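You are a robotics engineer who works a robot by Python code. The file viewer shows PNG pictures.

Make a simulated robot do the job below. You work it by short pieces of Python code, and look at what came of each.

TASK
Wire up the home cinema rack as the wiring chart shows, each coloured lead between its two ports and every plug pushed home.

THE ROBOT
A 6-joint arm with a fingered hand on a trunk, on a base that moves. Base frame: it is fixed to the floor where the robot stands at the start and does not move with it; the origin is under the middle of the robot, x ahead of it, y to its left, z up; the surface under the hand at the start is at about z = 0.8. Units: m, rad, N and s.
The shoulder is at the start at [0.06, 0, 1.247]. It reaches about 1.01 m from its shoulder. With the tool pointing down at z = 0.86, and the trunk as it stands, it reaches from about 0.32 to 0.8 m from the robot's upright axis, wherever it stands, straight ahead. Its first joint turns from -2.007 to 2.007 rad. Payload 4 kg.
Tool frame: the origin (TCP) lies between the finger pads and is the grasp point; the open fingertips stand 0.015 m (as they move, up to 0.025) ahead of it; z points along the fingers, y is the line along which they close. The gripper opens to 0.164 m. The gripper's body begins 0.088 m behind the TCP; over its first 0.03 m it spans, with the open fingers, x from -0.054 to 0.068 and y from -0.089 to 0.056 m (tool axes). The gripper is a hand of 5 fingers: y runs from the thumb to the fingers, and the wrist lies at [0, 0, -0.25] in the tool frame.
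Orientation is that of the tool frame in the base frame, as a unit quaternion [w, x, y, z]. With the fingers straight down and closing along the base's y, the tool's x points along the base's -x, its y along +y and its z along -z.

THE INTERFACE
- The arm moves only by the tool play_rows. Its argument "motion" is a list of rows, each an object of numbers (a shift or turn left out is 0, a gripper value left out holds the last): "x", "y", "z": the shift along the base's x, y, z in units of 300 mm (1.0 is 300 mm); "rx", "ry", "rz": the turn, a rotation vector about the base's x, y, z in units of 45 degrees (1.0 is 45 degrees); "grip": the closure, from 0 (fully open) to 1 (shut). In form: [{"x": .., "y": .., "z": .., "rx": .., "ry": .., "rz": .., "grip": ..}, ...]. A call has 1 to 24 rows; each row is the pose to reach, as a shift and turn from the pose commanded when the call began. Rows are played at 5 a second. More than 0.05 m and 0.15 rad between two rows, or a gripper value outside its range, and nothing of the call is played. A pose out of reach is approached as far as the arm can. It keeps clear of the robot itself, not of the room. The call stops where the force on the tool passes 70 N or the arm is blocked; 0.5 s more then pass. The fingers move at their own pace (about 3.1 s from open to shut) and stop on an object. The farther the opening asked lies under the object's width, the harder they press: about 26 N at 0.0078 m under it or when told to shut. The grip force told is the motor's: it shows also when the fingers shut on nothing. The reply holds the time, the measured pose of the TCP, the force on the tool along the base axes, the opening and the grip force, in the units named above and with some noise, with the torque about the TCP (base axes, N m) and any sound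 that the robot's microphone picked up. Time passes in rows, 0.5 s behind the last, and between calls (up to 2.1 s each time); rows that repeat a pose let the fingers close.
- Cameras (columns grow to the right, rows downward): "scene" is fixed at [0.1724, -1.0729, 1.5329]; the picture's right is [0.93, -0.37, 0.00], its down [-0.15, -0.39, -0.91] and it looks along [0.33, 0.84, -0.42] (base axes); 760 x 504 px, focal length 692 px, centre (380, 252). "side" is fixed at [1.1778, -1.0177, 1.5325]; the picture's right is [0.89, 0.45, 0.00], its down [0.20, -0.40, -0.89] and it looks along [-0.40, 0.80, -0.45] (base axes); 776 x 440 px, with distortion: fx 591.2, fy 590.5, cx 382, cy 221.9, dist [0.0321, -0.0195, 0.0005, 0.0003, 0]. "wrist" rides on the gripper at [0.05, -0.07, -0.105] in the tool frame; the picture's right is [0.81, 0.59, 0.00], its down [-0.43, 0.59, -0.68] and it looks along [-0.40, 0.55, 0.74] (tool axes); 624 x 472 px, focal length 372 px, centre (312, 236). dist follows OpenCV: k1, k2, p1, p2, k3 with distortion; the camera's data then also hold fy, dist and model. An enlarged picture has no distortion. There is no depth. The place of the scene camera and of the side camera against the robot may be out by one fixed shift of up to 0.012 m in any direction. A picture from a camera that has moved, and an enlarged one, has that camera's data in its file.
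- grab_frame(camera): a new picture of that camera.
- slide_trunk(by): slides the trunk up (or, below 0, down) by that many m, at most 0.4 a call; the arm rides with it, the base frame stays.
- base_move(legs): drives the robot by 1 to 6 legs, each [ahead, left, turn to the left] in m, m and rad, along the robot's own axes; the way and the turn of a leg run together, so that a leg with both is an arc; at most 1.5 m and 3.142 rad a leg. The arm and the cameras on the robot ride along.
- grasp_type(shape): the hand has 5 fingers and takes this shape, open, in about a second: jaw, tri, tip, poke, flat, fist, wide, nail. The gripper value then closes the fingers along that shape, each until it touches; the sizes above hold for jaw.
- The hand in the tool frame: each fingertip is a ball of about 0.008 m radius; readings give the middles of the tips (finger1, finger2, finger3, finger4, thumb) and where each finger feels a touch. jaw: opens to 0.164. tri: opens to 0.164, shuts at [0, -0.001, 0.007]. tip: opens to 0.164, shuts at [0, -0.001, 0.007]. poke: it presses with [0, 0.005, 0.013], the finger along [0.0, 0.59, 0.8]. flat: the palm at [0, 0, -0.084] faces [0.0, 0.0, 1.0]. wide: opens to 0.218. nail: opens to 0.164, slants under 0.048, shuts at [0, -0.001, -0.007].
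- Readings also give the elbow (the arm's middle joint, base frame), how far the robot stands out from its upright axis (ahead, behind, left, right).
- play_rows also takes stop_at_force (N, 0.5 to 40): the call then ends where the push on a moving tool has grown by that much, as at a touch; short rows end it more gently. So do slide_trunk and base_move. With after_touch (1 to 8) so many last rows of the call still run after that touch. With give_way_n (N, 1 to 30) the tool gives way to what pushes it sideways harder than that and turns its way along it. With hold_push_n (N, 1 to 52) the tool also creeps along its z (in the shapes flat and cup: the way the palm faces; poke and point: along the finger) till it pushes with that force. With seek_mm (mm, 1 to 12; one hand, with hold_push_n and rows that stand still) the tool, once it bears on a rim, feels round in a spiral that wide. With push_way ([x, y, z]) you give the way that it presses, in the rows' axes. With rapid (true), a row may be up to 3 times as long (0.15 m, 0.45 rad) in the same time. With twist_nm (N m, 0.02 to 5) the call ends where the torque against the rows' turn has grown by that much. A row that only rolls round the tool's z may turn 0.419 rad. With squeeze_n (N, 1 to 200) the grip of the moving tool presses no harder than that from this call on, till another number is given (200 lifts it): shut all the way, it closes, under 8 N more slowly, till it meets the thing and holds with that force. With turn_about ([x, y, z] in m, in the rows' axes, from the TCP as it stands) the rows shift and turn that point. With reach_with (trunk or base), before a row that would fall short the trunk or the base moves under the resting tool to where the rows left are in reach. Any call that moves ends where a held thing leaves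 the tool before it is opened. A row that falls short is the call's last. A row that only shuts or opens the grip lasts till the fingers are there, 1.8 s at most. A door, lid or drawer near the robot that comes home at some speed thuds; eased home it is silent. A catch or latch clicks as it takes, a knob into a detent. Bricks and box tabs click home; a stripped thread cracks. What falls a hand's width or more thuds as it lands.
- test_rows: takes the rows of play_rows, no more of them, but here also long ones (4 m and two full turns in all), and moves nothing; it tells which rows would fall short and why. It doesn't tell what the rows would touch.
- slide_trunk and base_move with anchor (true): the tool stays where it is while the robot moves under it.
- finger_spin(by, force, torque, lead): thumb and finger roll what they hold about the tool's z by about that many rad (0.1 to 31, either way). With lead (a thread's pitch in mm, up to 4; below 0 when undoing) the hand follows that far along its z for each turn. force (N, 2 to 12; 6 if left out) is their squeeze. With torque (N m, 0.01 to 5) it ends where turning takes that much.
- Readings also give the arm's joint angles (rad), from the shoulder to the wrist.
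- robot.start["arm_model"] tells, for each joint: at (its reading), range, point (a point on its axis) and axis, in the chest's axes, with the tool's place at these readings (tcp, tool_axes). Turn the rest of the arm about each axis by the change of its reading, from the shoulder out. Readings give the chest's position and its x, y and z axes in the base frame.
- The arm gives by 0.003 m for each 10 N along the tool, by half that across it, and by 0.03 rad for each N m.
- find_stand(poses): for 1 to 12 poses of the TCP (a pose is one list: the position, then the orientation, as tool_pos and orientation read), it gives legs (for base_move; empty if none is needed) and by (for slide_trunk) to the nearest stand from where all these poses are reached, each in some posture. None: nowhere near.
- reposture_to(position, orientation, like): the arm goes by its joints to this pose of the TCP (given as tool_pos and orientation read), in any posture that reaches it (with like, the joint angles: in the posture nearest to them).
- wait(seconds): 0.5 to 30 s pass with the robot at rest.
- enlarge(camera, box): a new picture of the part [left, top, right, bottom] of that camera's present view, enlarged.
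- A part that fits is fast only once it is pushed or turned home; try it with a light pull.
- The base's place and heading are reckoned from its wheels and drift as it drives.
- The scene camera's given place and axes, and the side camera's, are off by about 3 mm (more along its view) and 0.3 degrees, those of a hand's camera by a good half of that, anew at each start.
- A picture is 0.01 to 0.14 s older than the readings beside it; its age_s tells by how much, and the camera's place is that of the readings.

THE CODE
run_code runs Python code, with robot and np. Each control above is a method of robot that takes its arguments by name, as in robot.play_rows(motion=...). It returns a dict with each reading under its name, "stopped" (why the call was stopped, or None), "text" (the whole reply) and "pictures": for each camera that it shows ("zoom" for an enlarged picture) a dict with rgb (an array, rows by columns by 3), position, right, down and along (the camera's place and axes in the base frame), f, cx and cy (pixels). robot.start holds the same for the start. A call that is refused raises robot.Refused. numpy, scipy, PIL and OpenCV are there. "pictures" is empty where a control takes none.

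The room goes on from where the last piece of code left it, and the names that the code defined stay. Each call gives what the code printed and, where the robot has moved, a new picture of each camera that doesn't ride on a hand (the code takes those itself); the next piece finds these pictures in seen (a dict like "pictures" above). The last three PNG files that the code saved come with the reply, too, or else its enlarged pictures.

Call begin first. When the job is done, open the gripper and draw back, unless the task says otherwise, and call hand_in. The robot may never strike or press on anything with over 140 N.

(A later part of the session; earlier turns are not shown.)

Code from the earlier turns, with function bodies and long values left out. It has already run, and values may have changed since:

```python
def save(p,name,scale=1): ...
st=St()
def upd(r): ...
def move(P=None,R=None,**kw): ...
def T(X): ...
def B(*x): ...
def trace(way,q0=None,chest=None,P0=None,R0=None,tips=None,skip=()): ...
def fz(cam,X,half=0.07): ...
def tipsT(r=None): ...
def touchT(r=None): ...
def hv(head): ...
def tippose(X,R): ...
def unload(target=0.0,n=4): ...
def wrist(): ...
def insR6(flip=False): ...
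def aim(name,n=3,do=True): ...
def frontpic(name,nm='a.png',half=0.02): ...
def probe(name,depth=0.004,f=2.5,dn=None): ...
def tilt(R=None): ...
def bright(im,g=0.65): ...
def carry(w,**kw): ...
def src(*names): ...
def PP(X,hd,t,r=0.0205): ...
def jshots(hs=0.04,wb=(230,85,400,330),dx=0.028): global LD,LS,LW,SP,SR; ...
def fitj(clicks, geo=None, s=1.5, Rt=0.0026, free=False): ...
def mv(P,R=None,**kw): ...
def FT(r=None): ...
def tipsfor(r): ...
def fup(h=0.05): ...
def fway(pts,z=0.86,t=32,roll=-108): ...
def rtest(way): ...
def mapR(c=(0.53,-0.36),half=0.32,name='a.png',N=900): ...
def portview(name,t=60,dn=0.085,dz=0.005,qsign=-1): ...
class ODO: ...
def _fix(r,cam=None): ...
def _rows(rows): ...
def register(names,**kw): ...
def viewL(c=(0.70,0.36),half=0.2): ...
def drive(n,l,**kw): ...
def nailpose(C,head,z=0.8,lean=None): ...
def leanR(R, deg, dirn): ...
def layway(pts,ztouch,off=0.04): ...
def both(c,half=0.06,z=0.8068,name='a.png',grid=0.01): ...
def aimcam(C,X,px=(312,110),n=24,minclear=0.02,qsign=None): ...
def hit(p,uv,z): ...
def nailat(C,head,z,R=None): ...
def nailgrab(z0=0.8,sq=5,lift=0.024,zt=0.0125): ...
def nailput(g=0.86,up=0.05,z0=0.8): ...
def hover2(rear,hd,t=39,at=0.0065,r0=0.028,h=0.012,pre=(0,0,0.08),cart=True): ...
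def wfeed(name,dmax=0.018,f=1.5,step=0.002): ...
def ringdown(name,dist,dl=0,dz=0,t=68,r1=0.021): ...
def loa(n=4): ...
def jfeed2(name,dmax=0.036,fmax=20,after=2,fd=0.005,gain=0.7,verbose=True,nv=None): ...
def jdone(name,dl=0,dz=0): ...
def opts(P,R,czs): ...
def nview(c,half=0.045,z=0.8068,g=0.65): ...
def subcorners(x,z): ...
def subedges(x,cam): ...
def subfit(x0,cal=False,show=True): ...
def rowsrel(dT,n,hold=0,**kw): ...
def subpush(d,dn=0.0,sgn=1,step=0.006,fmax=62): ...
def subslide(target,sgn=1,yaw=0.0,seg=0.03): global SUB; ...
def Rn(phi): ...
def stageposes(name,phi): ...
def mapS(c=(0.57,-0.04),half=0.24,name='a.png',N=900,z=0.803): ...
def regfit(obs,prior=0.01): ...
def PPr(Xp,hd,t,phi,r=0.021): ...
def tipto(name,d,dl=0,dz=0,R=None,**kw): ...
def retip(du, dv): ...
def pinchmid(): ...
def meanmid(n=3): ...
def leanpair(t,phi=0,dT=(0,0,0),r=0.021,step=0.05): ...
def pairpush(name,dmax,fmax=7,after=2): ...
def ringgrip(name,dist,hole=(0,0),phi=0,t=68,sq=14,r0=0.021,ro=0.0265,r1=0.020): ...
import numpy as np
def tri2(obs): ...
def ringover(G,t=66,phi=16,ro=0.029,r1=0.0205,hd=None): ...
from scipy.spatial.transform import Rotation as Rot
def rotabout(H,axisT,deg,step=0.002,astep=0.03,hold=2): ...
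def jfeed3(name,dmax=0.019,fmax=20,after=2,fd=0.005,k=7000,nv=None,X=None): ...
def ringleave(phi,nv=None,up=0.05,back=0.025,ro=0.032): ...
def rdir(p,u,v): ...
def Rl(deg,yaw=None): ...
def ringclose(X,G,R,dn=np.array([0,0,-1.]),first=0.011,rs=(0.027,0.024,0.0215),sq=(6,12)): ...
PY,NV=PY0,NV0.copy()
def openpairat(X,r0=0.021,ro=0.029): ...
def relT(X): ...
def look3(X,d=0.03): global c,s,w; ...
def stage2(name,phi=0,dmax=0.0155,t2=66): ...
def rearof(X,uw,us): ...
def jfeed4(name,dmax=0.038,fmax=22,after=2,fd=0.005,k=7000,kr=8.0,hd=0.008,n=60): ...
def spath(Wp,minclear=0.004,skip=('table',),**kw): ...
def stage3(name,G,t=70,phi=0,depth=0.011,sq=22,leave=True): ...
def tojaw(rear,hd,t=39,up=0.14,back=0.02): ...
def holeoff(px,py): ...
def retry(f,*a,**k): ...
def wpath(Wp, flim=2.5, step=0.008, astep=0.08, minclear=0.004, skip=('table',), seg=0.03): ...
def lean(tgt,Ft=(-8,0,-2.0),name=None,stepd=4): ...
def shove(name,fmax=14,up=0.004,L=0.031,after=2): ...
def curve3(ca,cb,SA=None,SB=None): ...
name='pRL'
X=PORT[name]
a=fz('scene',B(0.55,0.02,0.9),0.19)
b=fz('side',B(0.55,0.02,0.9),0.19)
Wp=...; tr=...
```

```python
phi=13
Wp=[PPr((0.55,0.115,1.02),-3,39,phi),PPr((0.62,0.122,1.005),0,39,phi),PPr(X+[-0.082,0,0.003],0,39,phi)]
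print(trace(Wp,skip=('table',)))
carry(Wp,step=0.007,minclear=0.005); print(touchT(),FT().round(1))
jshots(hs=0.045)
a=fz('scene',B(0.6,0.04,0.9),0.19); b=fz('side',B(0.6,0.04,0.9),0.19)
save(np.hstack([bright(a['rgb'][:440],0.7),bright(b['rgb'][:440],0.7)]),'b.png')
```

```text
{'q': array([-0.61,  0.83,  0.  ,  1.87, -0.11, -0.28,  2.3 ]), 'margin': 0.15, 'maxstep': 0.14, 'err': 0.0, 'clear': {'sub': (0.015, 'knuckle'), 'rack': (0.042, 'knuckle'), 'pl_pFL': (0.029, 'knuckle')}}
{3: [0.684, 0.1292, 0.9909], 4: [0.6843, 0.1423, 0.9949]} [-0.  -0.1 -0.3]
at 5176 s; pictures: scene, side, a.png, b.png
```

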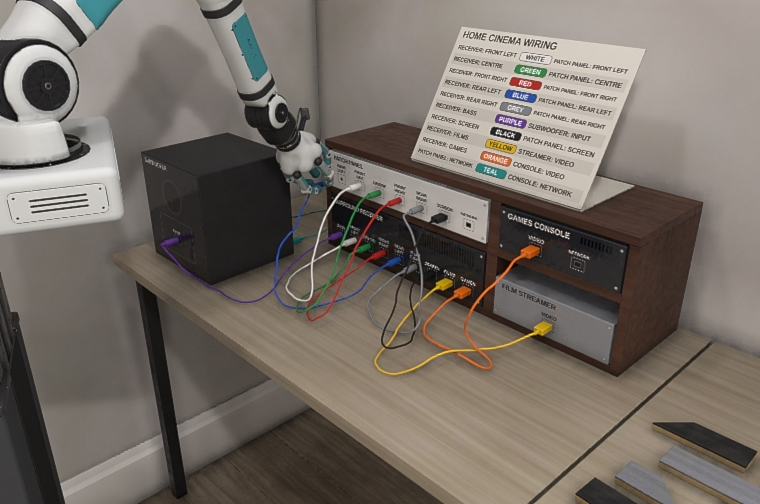

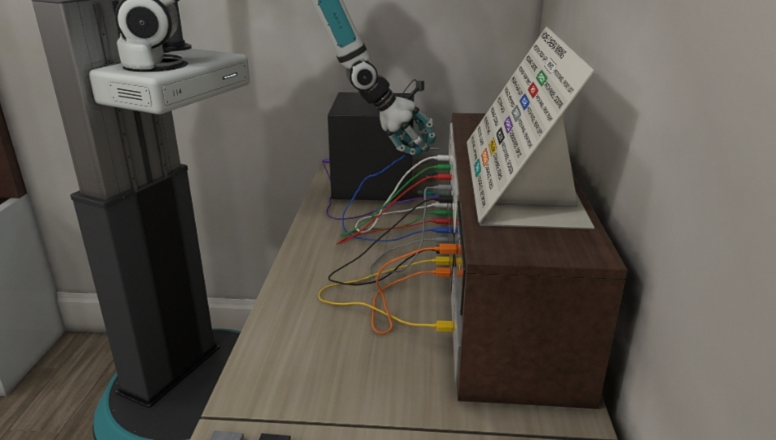

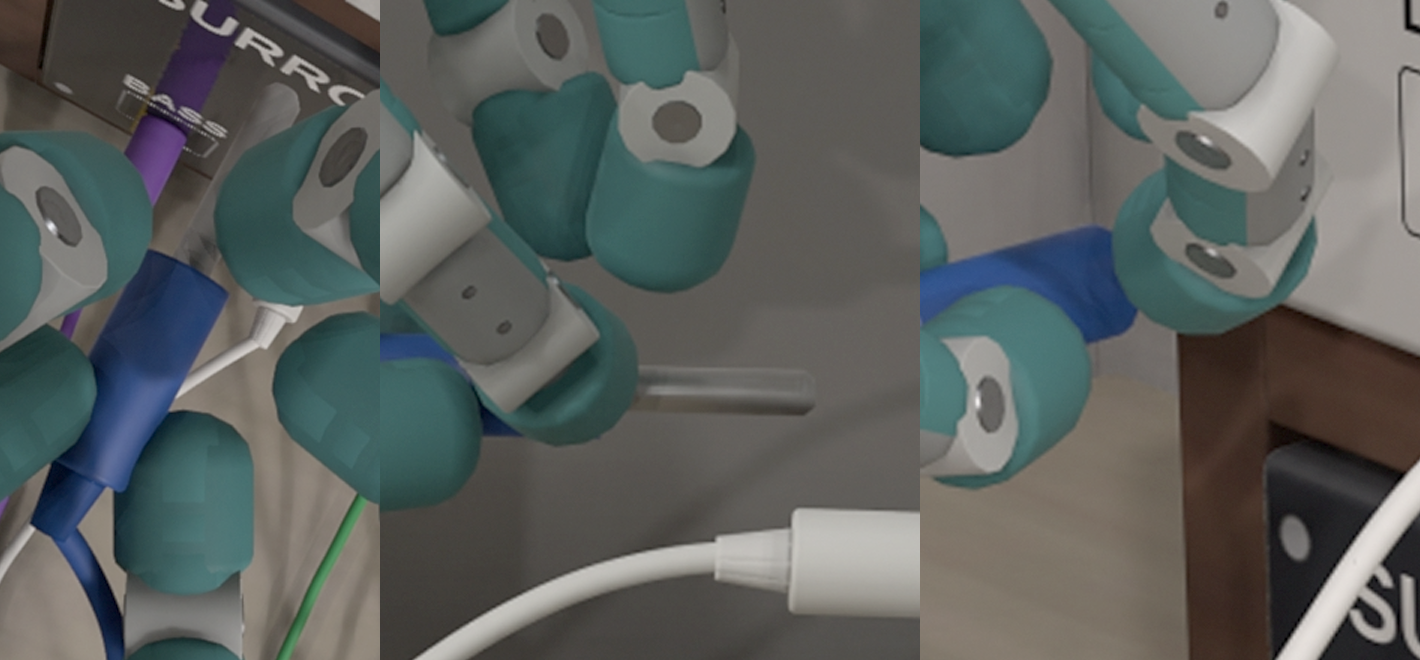

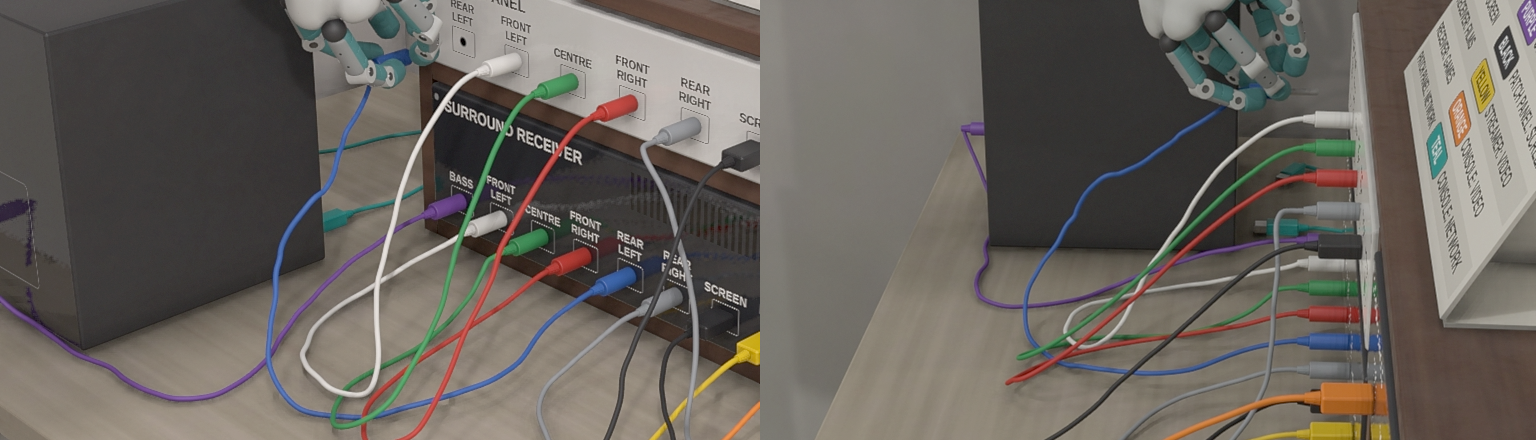

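```python
fitj({'w':{'T':(283,91),'f':(189,272),'r':(90,477),'e':(52,533)},'d':{'T':(815,393),'a':(660,390),'a2':(470,385)},'s':{'a':(1114,278)}})
Rins=Rn(phi)@Rl(-2)@insR6(); print(tilt(Rins),np.degrees(Rot.from_matrix(Rins@st.R.T).as_rotvec()).round(1)); tipto(name,0.008,R=Rins); m=aim(name,n=2,do=False); frontpic(name)
```

```text
tip T [0.7371 0.1349 0.9906] tool [ 0.0212 -0.0064  0.0423] d [ 0.7493 -0.2339  0.6195] yaw,pitch [-0.7  0.5] sd [0.35 0.17 0.71] [0.3 0.3]
geo [30.  31.5 11. ] camshift [ 1.4 -0.3 -0.  -0.1] res 3.4 0.97 ins tilt 38.3
tips behind pin tip [23.9 34.8 52.3 52.8 34.6]
42.274663635173376 [ 1.1 -1.1  0.5]
tip [-9.   0.2 -1. ] [ 0.2 -0.  -0.3] [3, 4] 
aim dn,dl,dz [[7.3, -0.7, -2.6], [7.3, -0.7, -2.4]] score 0.15 size [28.35 21.94]
at 5178 s; pictures: scene, side, a.png
```

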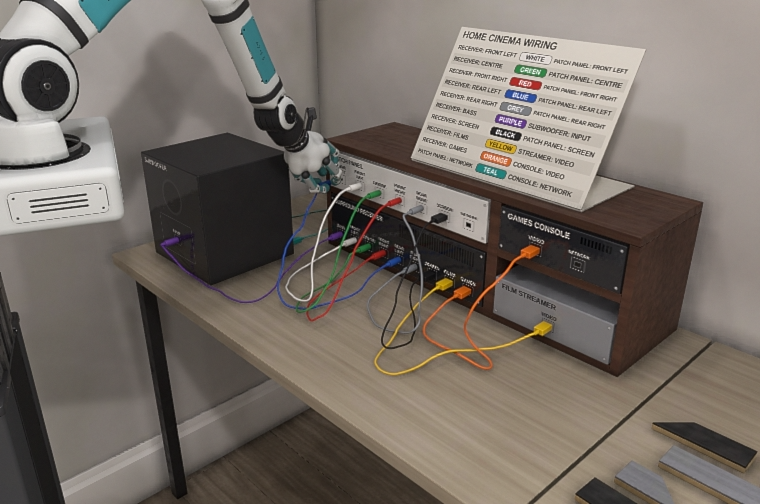

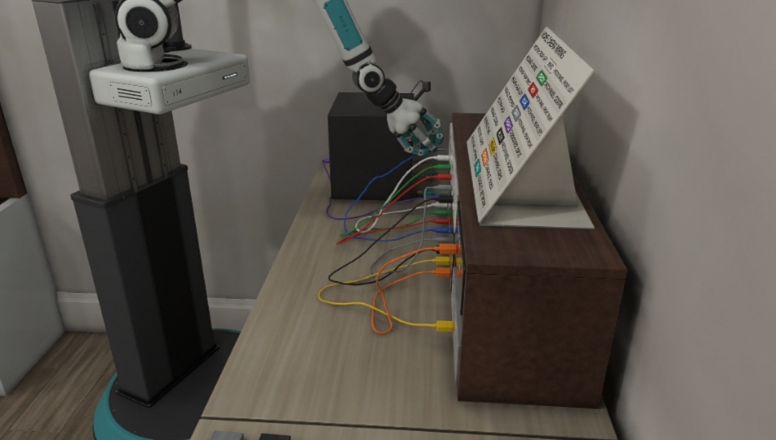

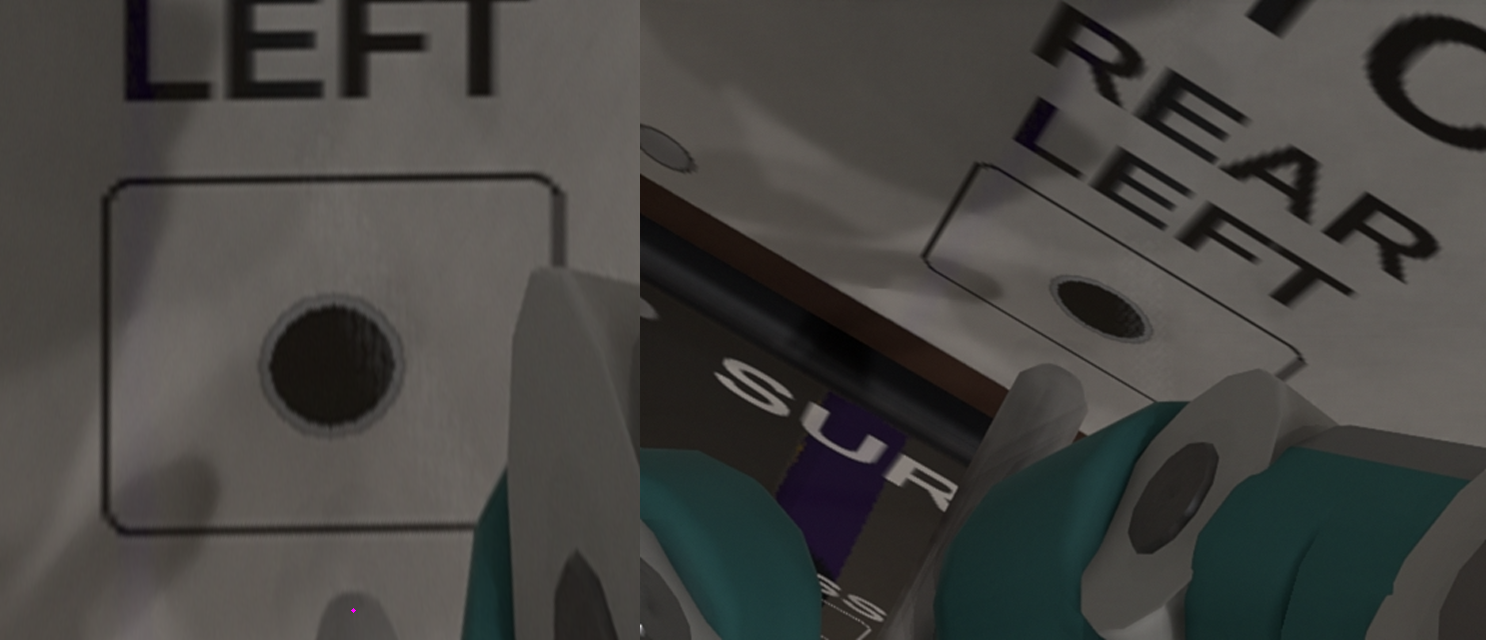

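```python
o=holeoff(332,364)
move(st.P+B(0,(o[0]+m[1])/2,(o[1]+m[2])/2+0.0008),hold=2,quiet=True)
ok=probe(name,0.005,f=1.3)
if ok: wfeed(name,0.010)
frontpic(name)
```

```text
hole off [-0.7 -3. ] dn 7.3
-3.0 [-0.   0.1 -0.2] [] | -2.0 [ 0.   0.1 -0.3] [] | -1.0 [ 0.2  0.3 -0.4] [] | -0.0 [ 0.2  0.  -0.2] [] | 1.0 [-0.3  0.1 -0. ] [] | 2.0 [-0.1 -0.5 -0.2] [] | 3.0 [-0.2  0.  -0.6] [] | 4.0 [-0.  -0.  -0.7] [] | 5.0 [-0.4 -0.2 -0.5] [] | free
6.2 [0.4, -0.2, 0.1] [3, 4] | 6.2 [0.1, -0.0, -0.2] [3, 4] | 6.4 [-1.1, 0.1, 0.7] [3, 4] | 7.0 [-2.7, -0.2, 0.8] [3, 4]
at 5190 s; pictures: scene, side, a.png
```

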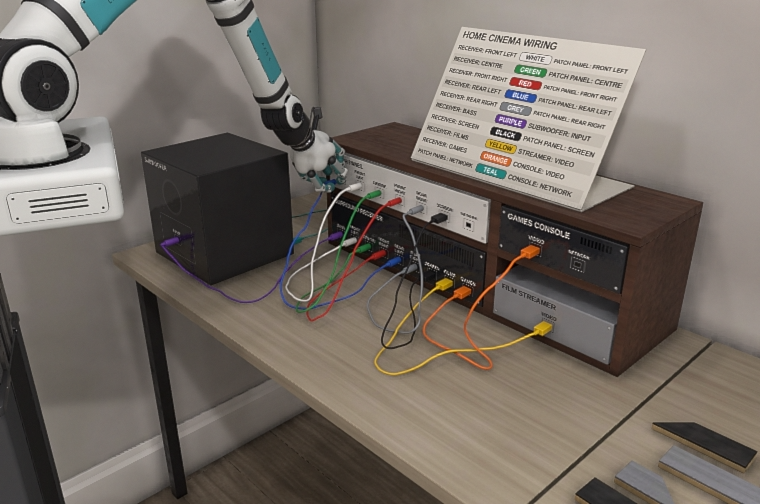

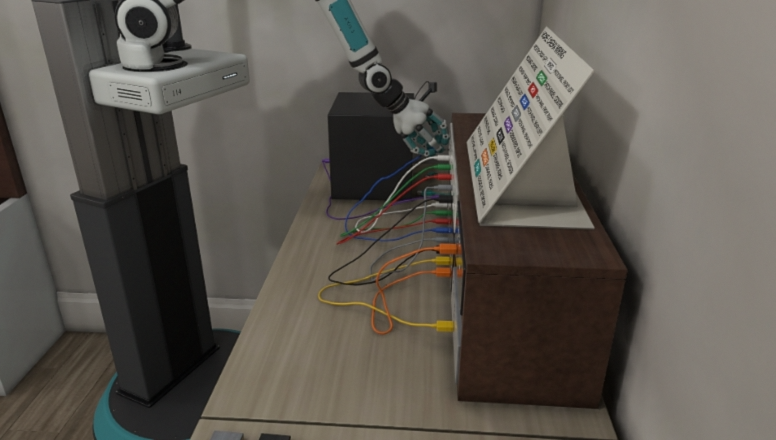

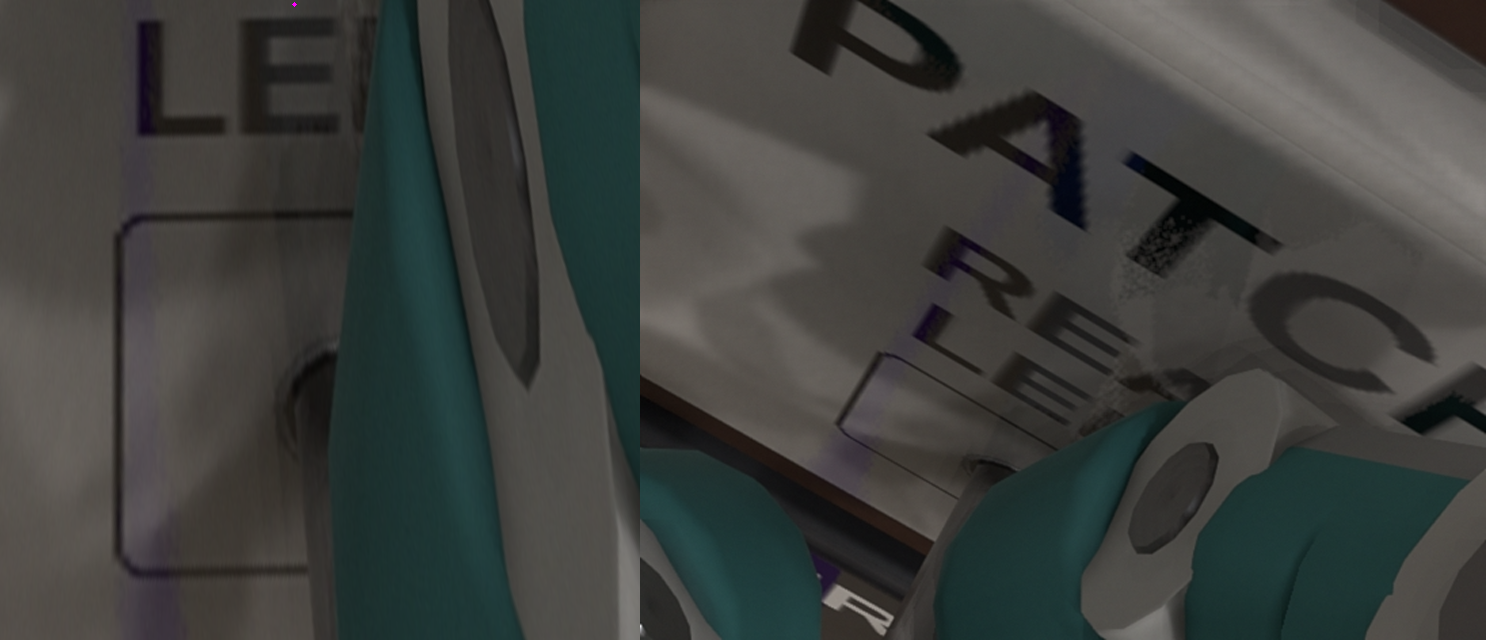

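```python
leanpair(48,phi); leanpair(56,phi); print(relT(X))
pairpush(name,0.0155,fmax=5); print(relT(X)); print(unload(-1.5).round(1))
leanpair(70,phi); print(relT(X)); st.pc=np.mean([touchT()[k] for k in (3,4)],0)-X
look3(X)
```

```text
0.72 {'rack': (0.006, 'knuckle'), 'pl_pFL': (0.013, 'knuckle')}
48 [-3.5 -0.6  0.8] {3: [0.7216, 0.1281, 0.9862], 4: [0.7203, 0.1406, 0.9888]} None
0.71 {'rack': (0.011, 'tip'), 'pl_pFL': (0.014, 'knuckle')}
56 [-2.8  0.1  1.3] {3: [0.7208, 0.1268, 0.9882], 4: [0.72, 0.1405, 0.9902]} None
{3: [-45.7, -7.9, -2.3], 4: [-46.5, 5.8, -0.3]}
6.8 [-4.2, -0.3, 0.9] [3, 4] | 7.7 [-4.7, 0.0, 1.1] [3, 4] | 9.7 [-4.9, 0.3, 1.0] [3, 4] | 10.2 [-4.2, -0.3, 0.9] [3, 4] | 10.2 [-5.1, -1.0, 1.5] [3, 4]
{3: [-42.8, -6.1, -4.3], 4: [-43.1, 7.9, -1.0]}
[-1.3 -0.6  0.4]
0.39 {'rack': (0.012, 'tip'), 'pl_pFL': (0.014, 'knuckle')}
70 [-1.7 -0.3  0.5] {3: [0.7243, 0.1286, 0.9888], 4: [0.725, 0.1401, 0.9931]} None
{3: [-42.2, -6.1, -1.7], 4: [-41.5, 5.4, 2.6]}
at 5202 s; pictures: scene, side, a.png, b.png
```

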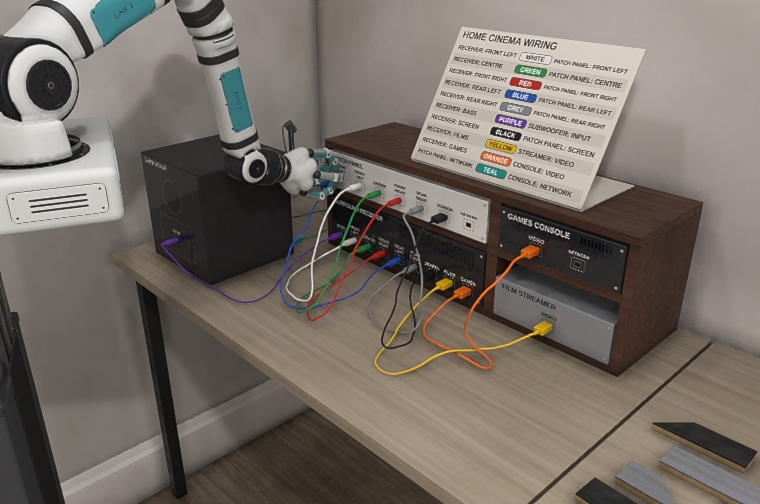

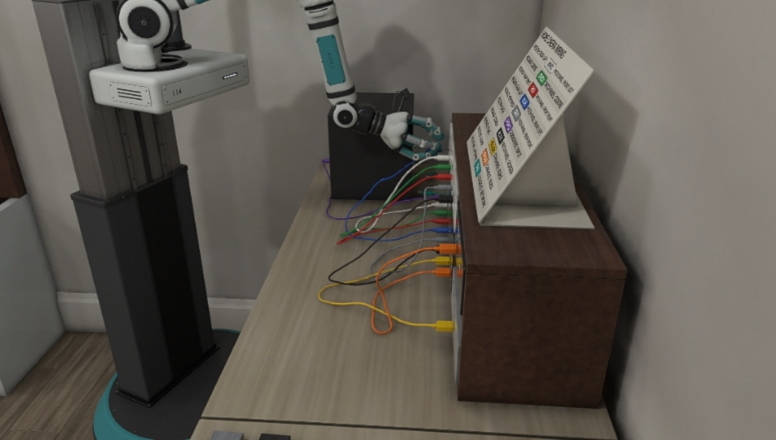

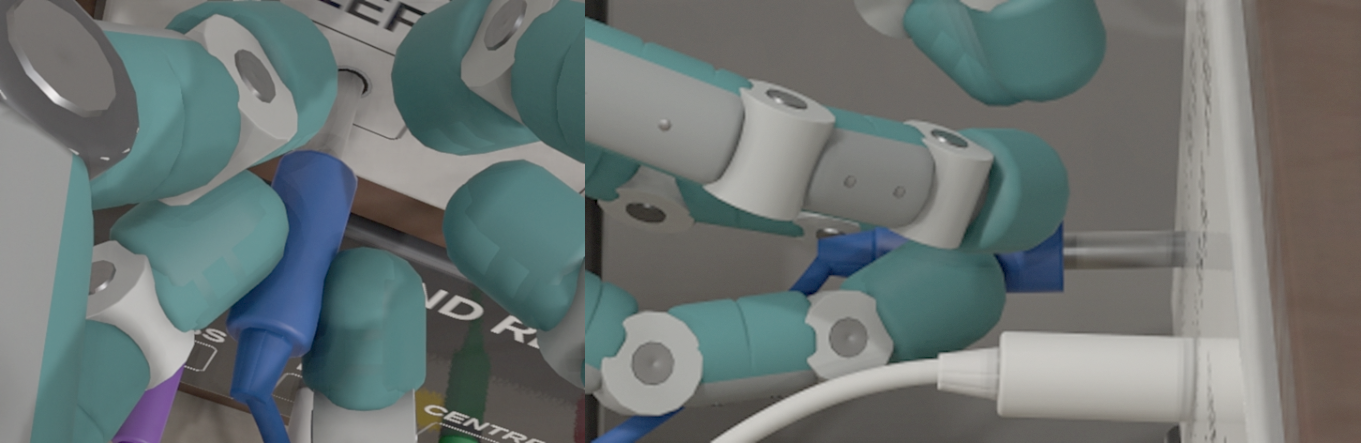

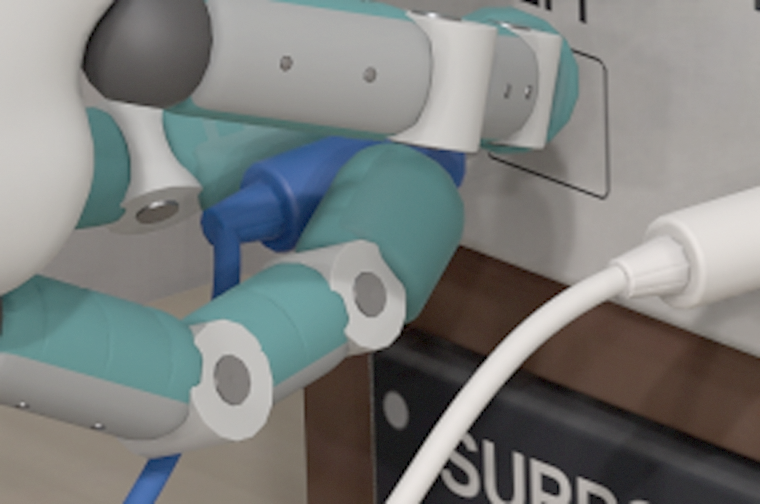

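```python
openpairat(X); look3(X)
```

```text
[ 0.  -1.1  0.1] [3, 4] |  [ 0.1 -0.3 -0.6] [] |  [-1.1 -0.2 -0.6] [] | [[-24.2, -10.5, 49.4], [-31.2, -33.4, 25.0], [-41.5, -16.4, -1.8], [-42.8, 15.5, 7.0], [-30.8, 19.3, 37.8]]
at 5204 s; pictures: scene, side, a.png, b.png
```

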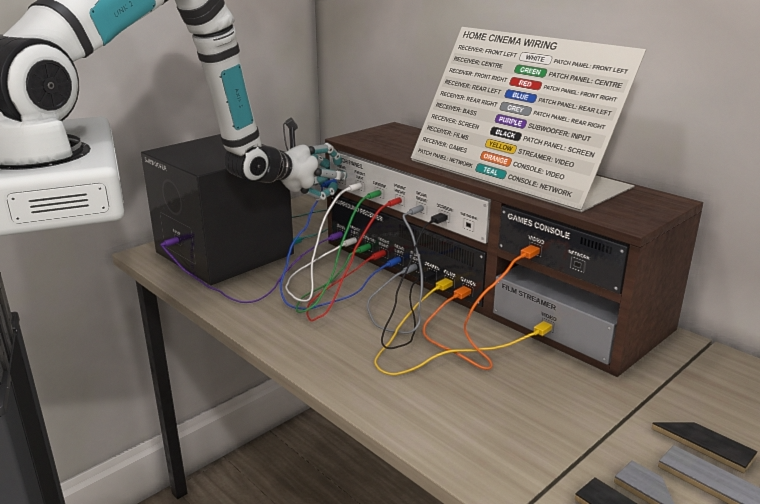

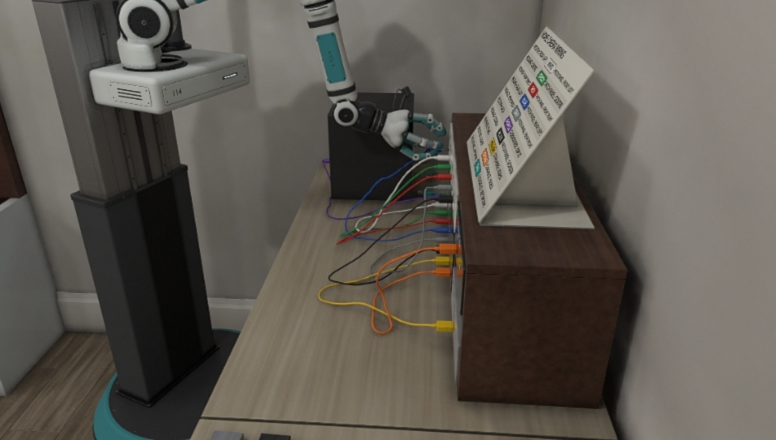

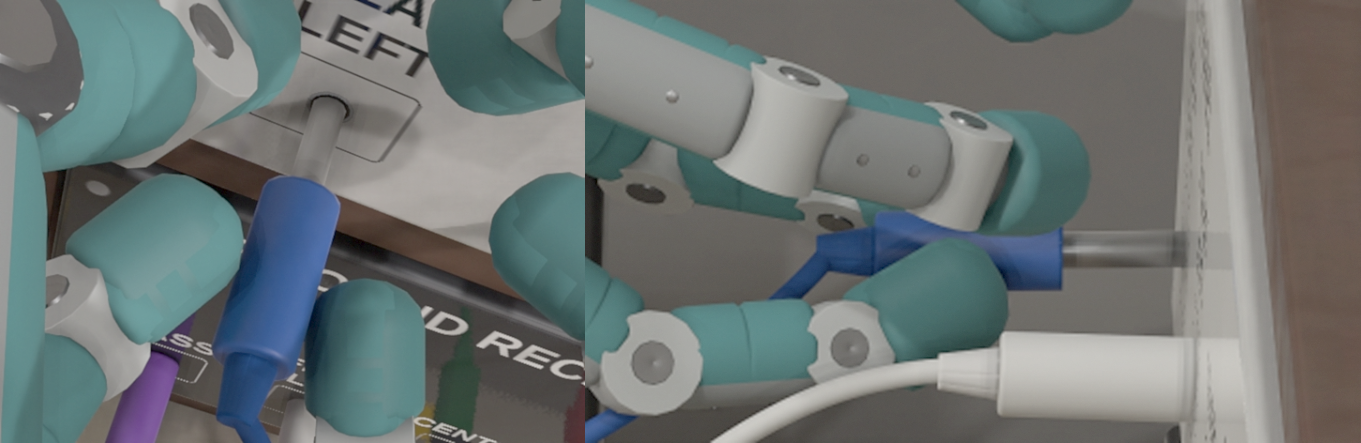

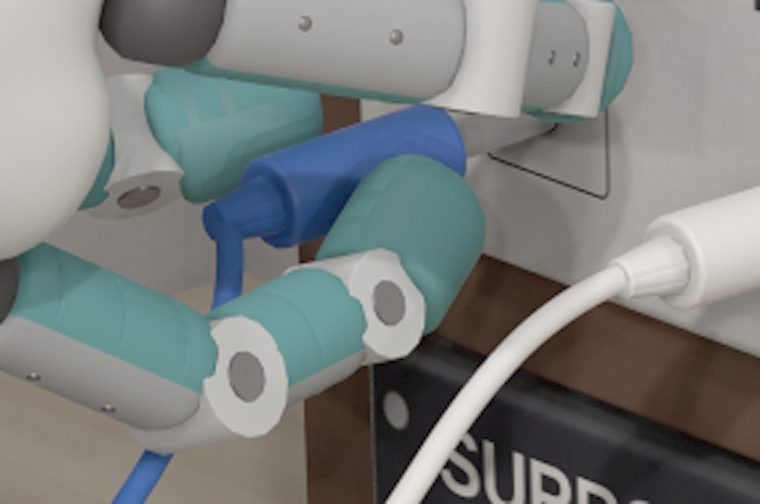

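```python
Xr=rearof(X,(253,359),(875,251)); Xf_=rearof(X,(301,197),(1063,249))
G=(0.65*Xr+0.35*Xf_); print(G*1000)
ok=stage3(name,[-0.040,G[1],G[2]],t=75,phi=phi,depth=0.010); print(ok)
```

```text
rear [-52.4   1.7  -3. ]
rear [-20.4   1.6  -1.8]
[-41.2312   1.647   -2.5491]
0.26 {'sub': (0.008, 'knuckle'), 'pl_pFL': (0.007, 'knuckle')}
[-0.2  0.4  0. ] []
[-0.1 -0.2  0.3] [] [[-41.3, -11.7, -13.8], [-42.2, 18.5, -6.9]]
[-0.   0.  -0.1] [] [[-44.3, -7.0, -17.2], [-43.8, 18.5, -12.4]]
[ 0.   0.  -0.5] [3, 4] [[-46.2, -7.1, -24.2], [-46.0, 19.9, -18.3]]
off [ 2.3 -0.3  0.2]
0.0066 5.8 [-0.1  0.2  0. ] {3: [-47.1, -2.0, -16.5], 4: [-44.8, 12.4, -15.2]}
0.008 12.1 [ 0.3 -0.1 -0.3] {4: [-44.0, 12.1, -11.2]}
Traceback (most recent call last):
  File "code598", line 3, in <module>
    ok=stage3(name,[-0.040,G[1],G[2]],t=75,phi=phi,depth=0.010); print(ok)
  File "code467", line 7, in stage3
    if len(touchT())<4: raise Exception('grip')
                        ^^^^^^^^^^^^^^^^^^^^^^^
Exception: grip
at 5215 s; pictures: scene, side
```

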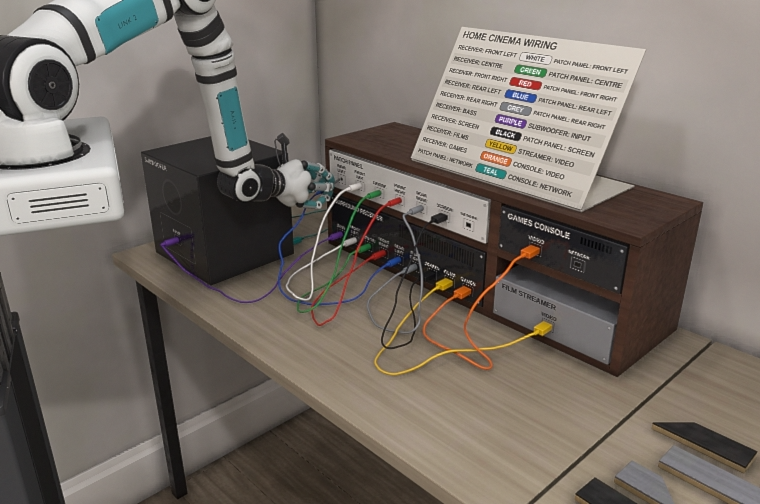

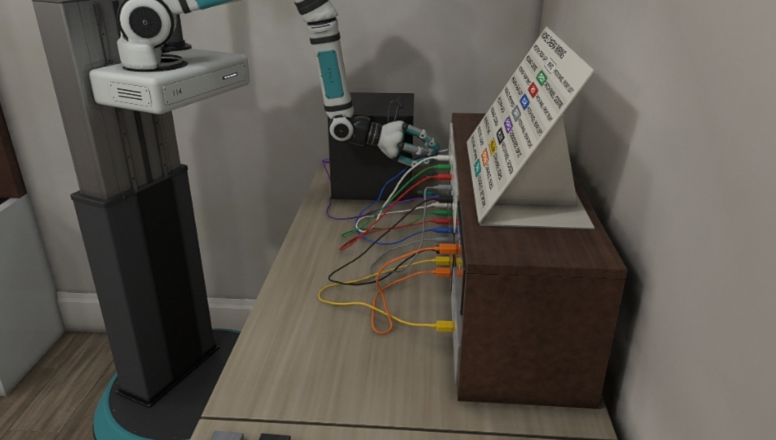

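```python
look3(X,0.04); print(relT(X),((tipsT()-X)*1000).round(1).tolist(),st.r['opening'],st.r['grip_force'])
a=fz('scene',B(0.68,0.13,0.95),0.08); b=fz('side',B(0.68,0.13,0.95),0.08)
save(np.hstack([bright(a['rgb'][:440],0.7),bright(b['rgb'][:440],0.7)]),'c.png')
```

```text
{4: [-44.0, 12.1, -11.2]} [[-39.6, -4.1, 3.5], [-44.7, -4.7, -5.5], [-47.6, -5.7, -16.7], [-46.7, 15.8, -8.9], [-42.6, 7.0, 0.7]] 0.008 12.1
at 5215 s; pictures: a.png, b.png, c.png
```

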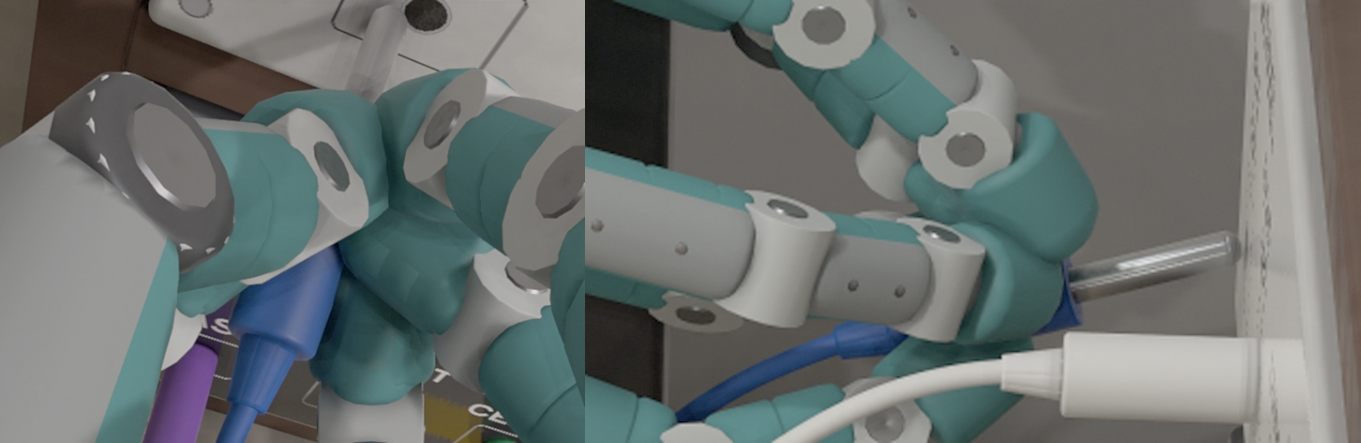

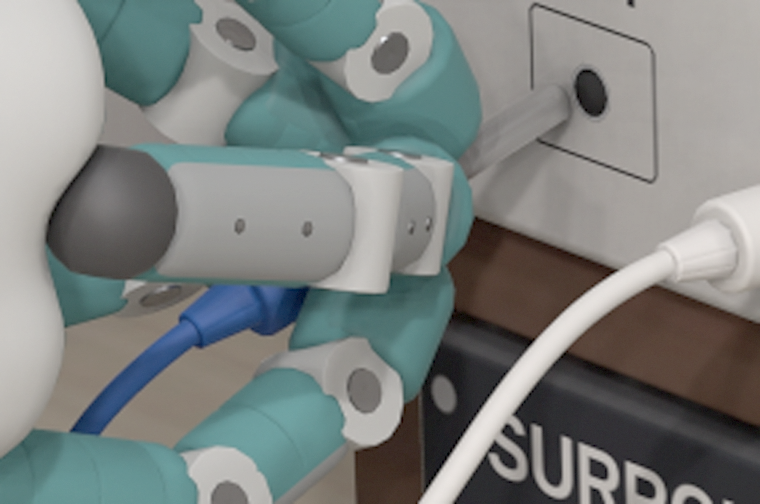

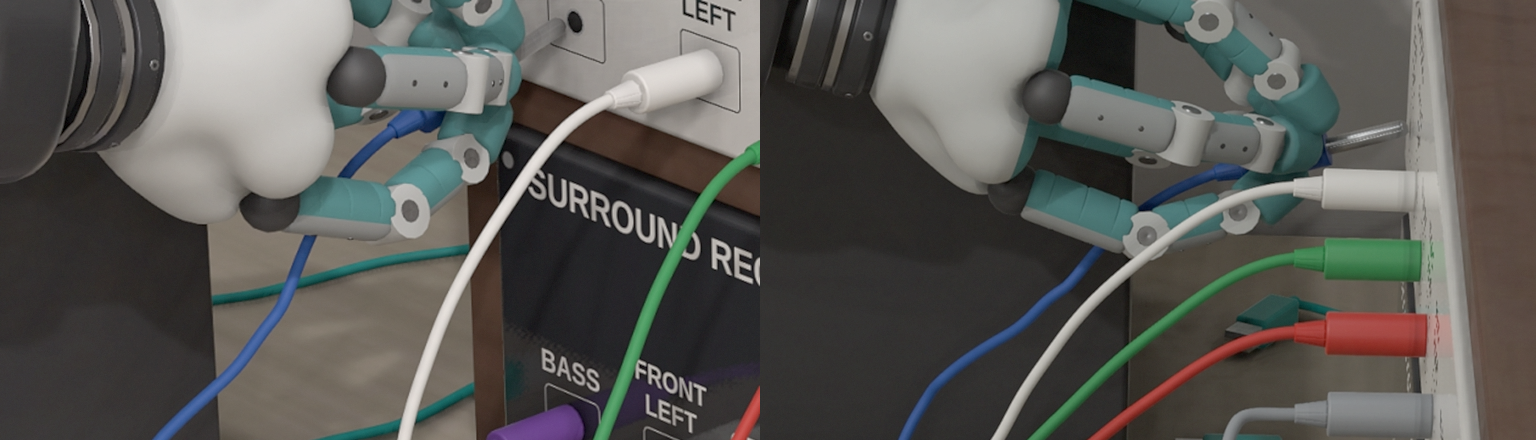

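```python
r=mv(st.P-NV*0.012,step=0.003,hold=3); print(FT().round(1),relT(X),st.r['opening'],st.r['grip_force'])
r=upd(robot.wait(seconds=2)); print(relT(X),st.r['opening'])
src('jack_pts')
jshots(hs=0.05,wb=(215,100,385,345),dx=0.008)
```

```text
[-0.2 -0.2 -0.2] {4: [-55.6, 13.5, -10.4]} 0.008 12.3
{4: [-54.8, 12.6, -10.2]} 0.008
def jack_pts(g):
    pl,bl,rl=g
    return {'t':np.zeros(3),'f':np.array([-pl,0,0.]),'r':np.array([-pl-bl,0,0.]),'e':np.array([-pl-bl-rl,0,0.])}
at 5219 s; pictures: scene, side, a.png
```

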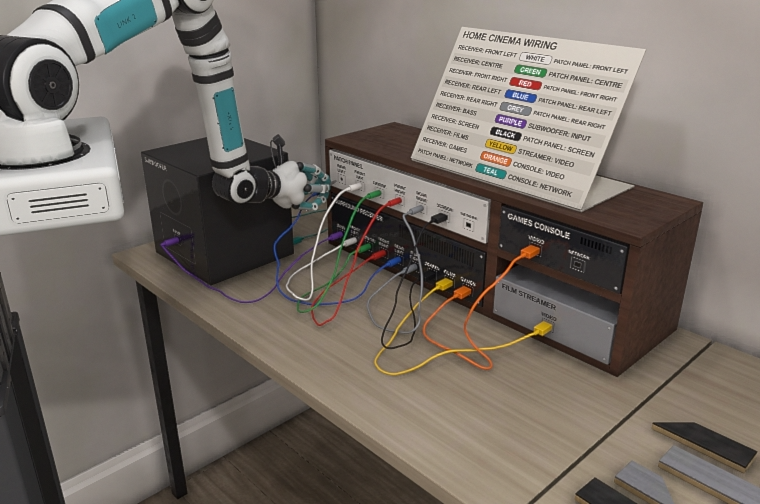

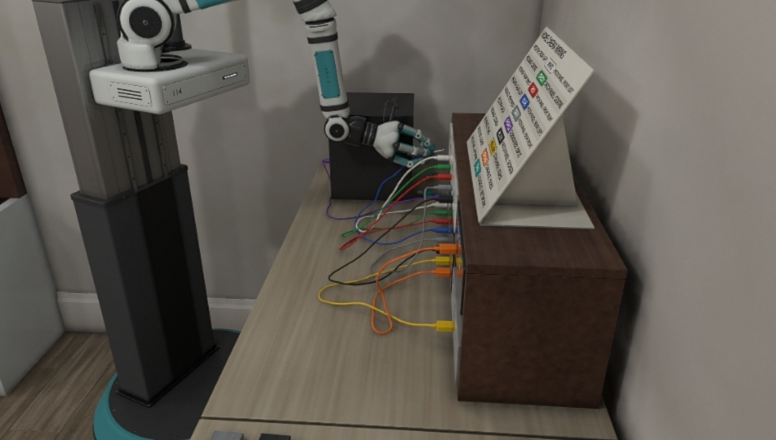

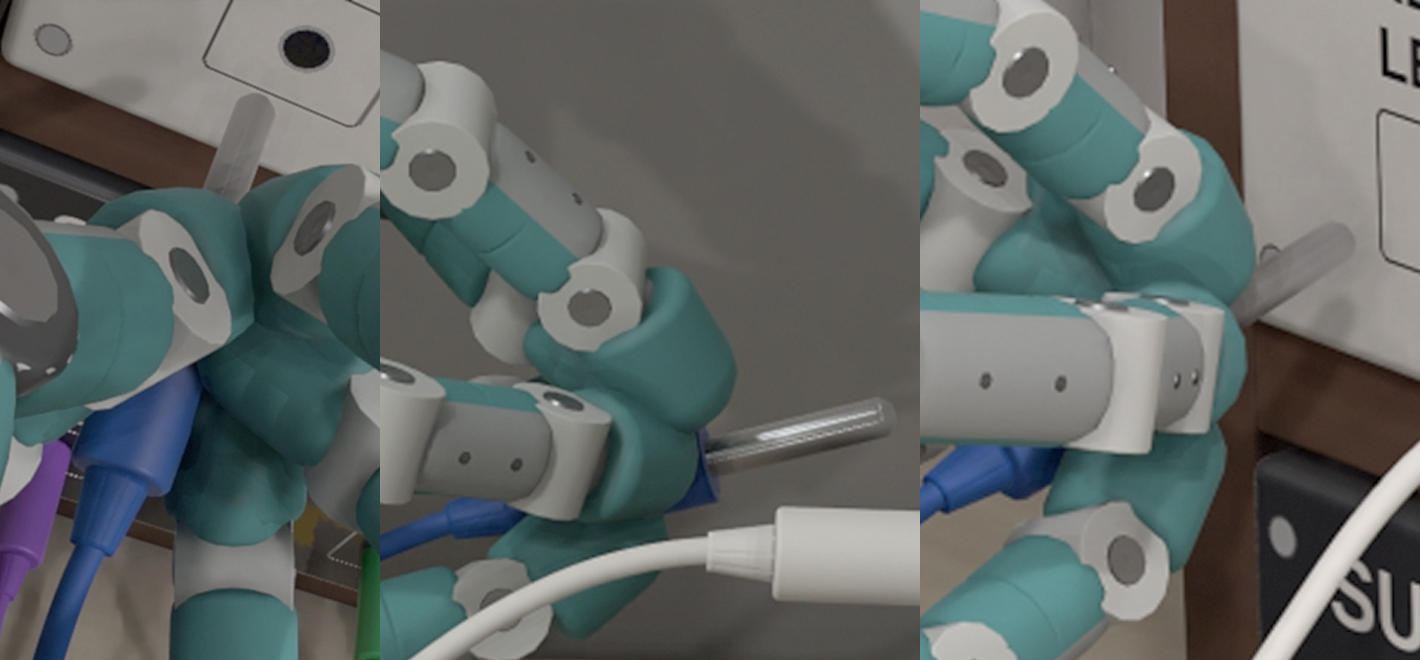

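```python
fitj({'w':{'T':(256,105),'r':(120,468),'e':(92,545)},'d':{'T':(894,415),'f':(708,456),'e':(448,518)},'s':{'T':(1345,236),'e':(942,496),'a':(1270,285)}})
dW=st.R@st.d; ax=np.cross(dW,NV); Q=Rot.from_rotvec(ax/np.linalg.norm(ax)*np.arcsin(np.linalg.norm(ax))).as_matrix(); Rins=Q@st.R; print(T(dW),np.degrees(T(Rot.from_matrix(Q).as_rotvec())),tilt(Rins))
for d_ in (0.008,-0.012,-0.02):
    P,_=tippose(X-hv(PY)*d_,Rins); print(d_,trace([(P,Rins)],skip=('table',)))
```

```text
tip T [0.7543 0.1406 0.9854] tool [ 0.0057 -0.0055  0.0454] d [ 0.5089 -0.1664  0.8446] yaw,pitch [-3.7 16.9] sd [0.76 0.2  1.36] [0.2 0.3]
geo [30.  31.5 11. ] camshift [-0.1 -2.1  0.8 -2.2] res 2.7 1.14 ins tilt 57.6
tips behind pin tip [32.2 39.7 45.5 44.  36.6]
[ 0.9547 -0.0617  0.2912] [-0.0798 16.9435  3.851 ] 58.536407816796064
0.008 {'q': array([-0.64,  0.95,  0.  ,  1.9 ,  0.15, -0.74,  2.1 ]), 'margin': 0.3, 'maxstep': 0.08, 'err': 0.0, 'clear': {'sub': (0.013, 'knuckle'), 'rack': (0.032, 'tip'), 'pl_pFL': (0.024, 'knuckle')}}
-0.012 {'q': array([-0.63,  0.97,  0.  ,  1.84,  0.14, -0.69,  2.1 ]), 'margin': 0.31, 'maxstep': 0.09, 'err': 0.0, 'clear': {'sub': (0.013, 'knuckle'), 'rack': (0.012, 'tip'), 'pl_pFL': (0.019, 'knuckle')}}
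-0.02 {'q': array([-0.62,  0.98,  0.  ,  1.81,  0.14, -0.68,  2.1 ]), 'margin': 0.31, 'maxstep': 0.09, 'err': 0.0, 'clear': {'sub': (0.013, 'knuckle'), 'rack': (0.004, 'tip'), 'pl_pFL': (0.018, 'knuckle')}}
at 5219 s; pictures: none, as the robot has not moved
```

```python
tipto(name,0.008,R=Rins,astep=0.04); m=aim(name,n=2,do=False); frontpic(name)
save(np.hstack([bright(fz('side',B(X-[0.03,0,0]),0.025)['rgb'][:440],0.7),bright(fz('scene',B(X-[0.03,0,0]),0.035)['rgb'][:440],0.7)]),'b.png')
```

```text
tip [-11.3   0.6  -0.9] [ 0.2 -0.2 -0.4] [4] 
aim dn,dl,dz [[7.6, 0.9, -1.7], [7.5, 0.9, -1.8]] score 0.63 size [28.14 21.79]
at 5221 s; pictures: scene, side, a.png, b.png
```

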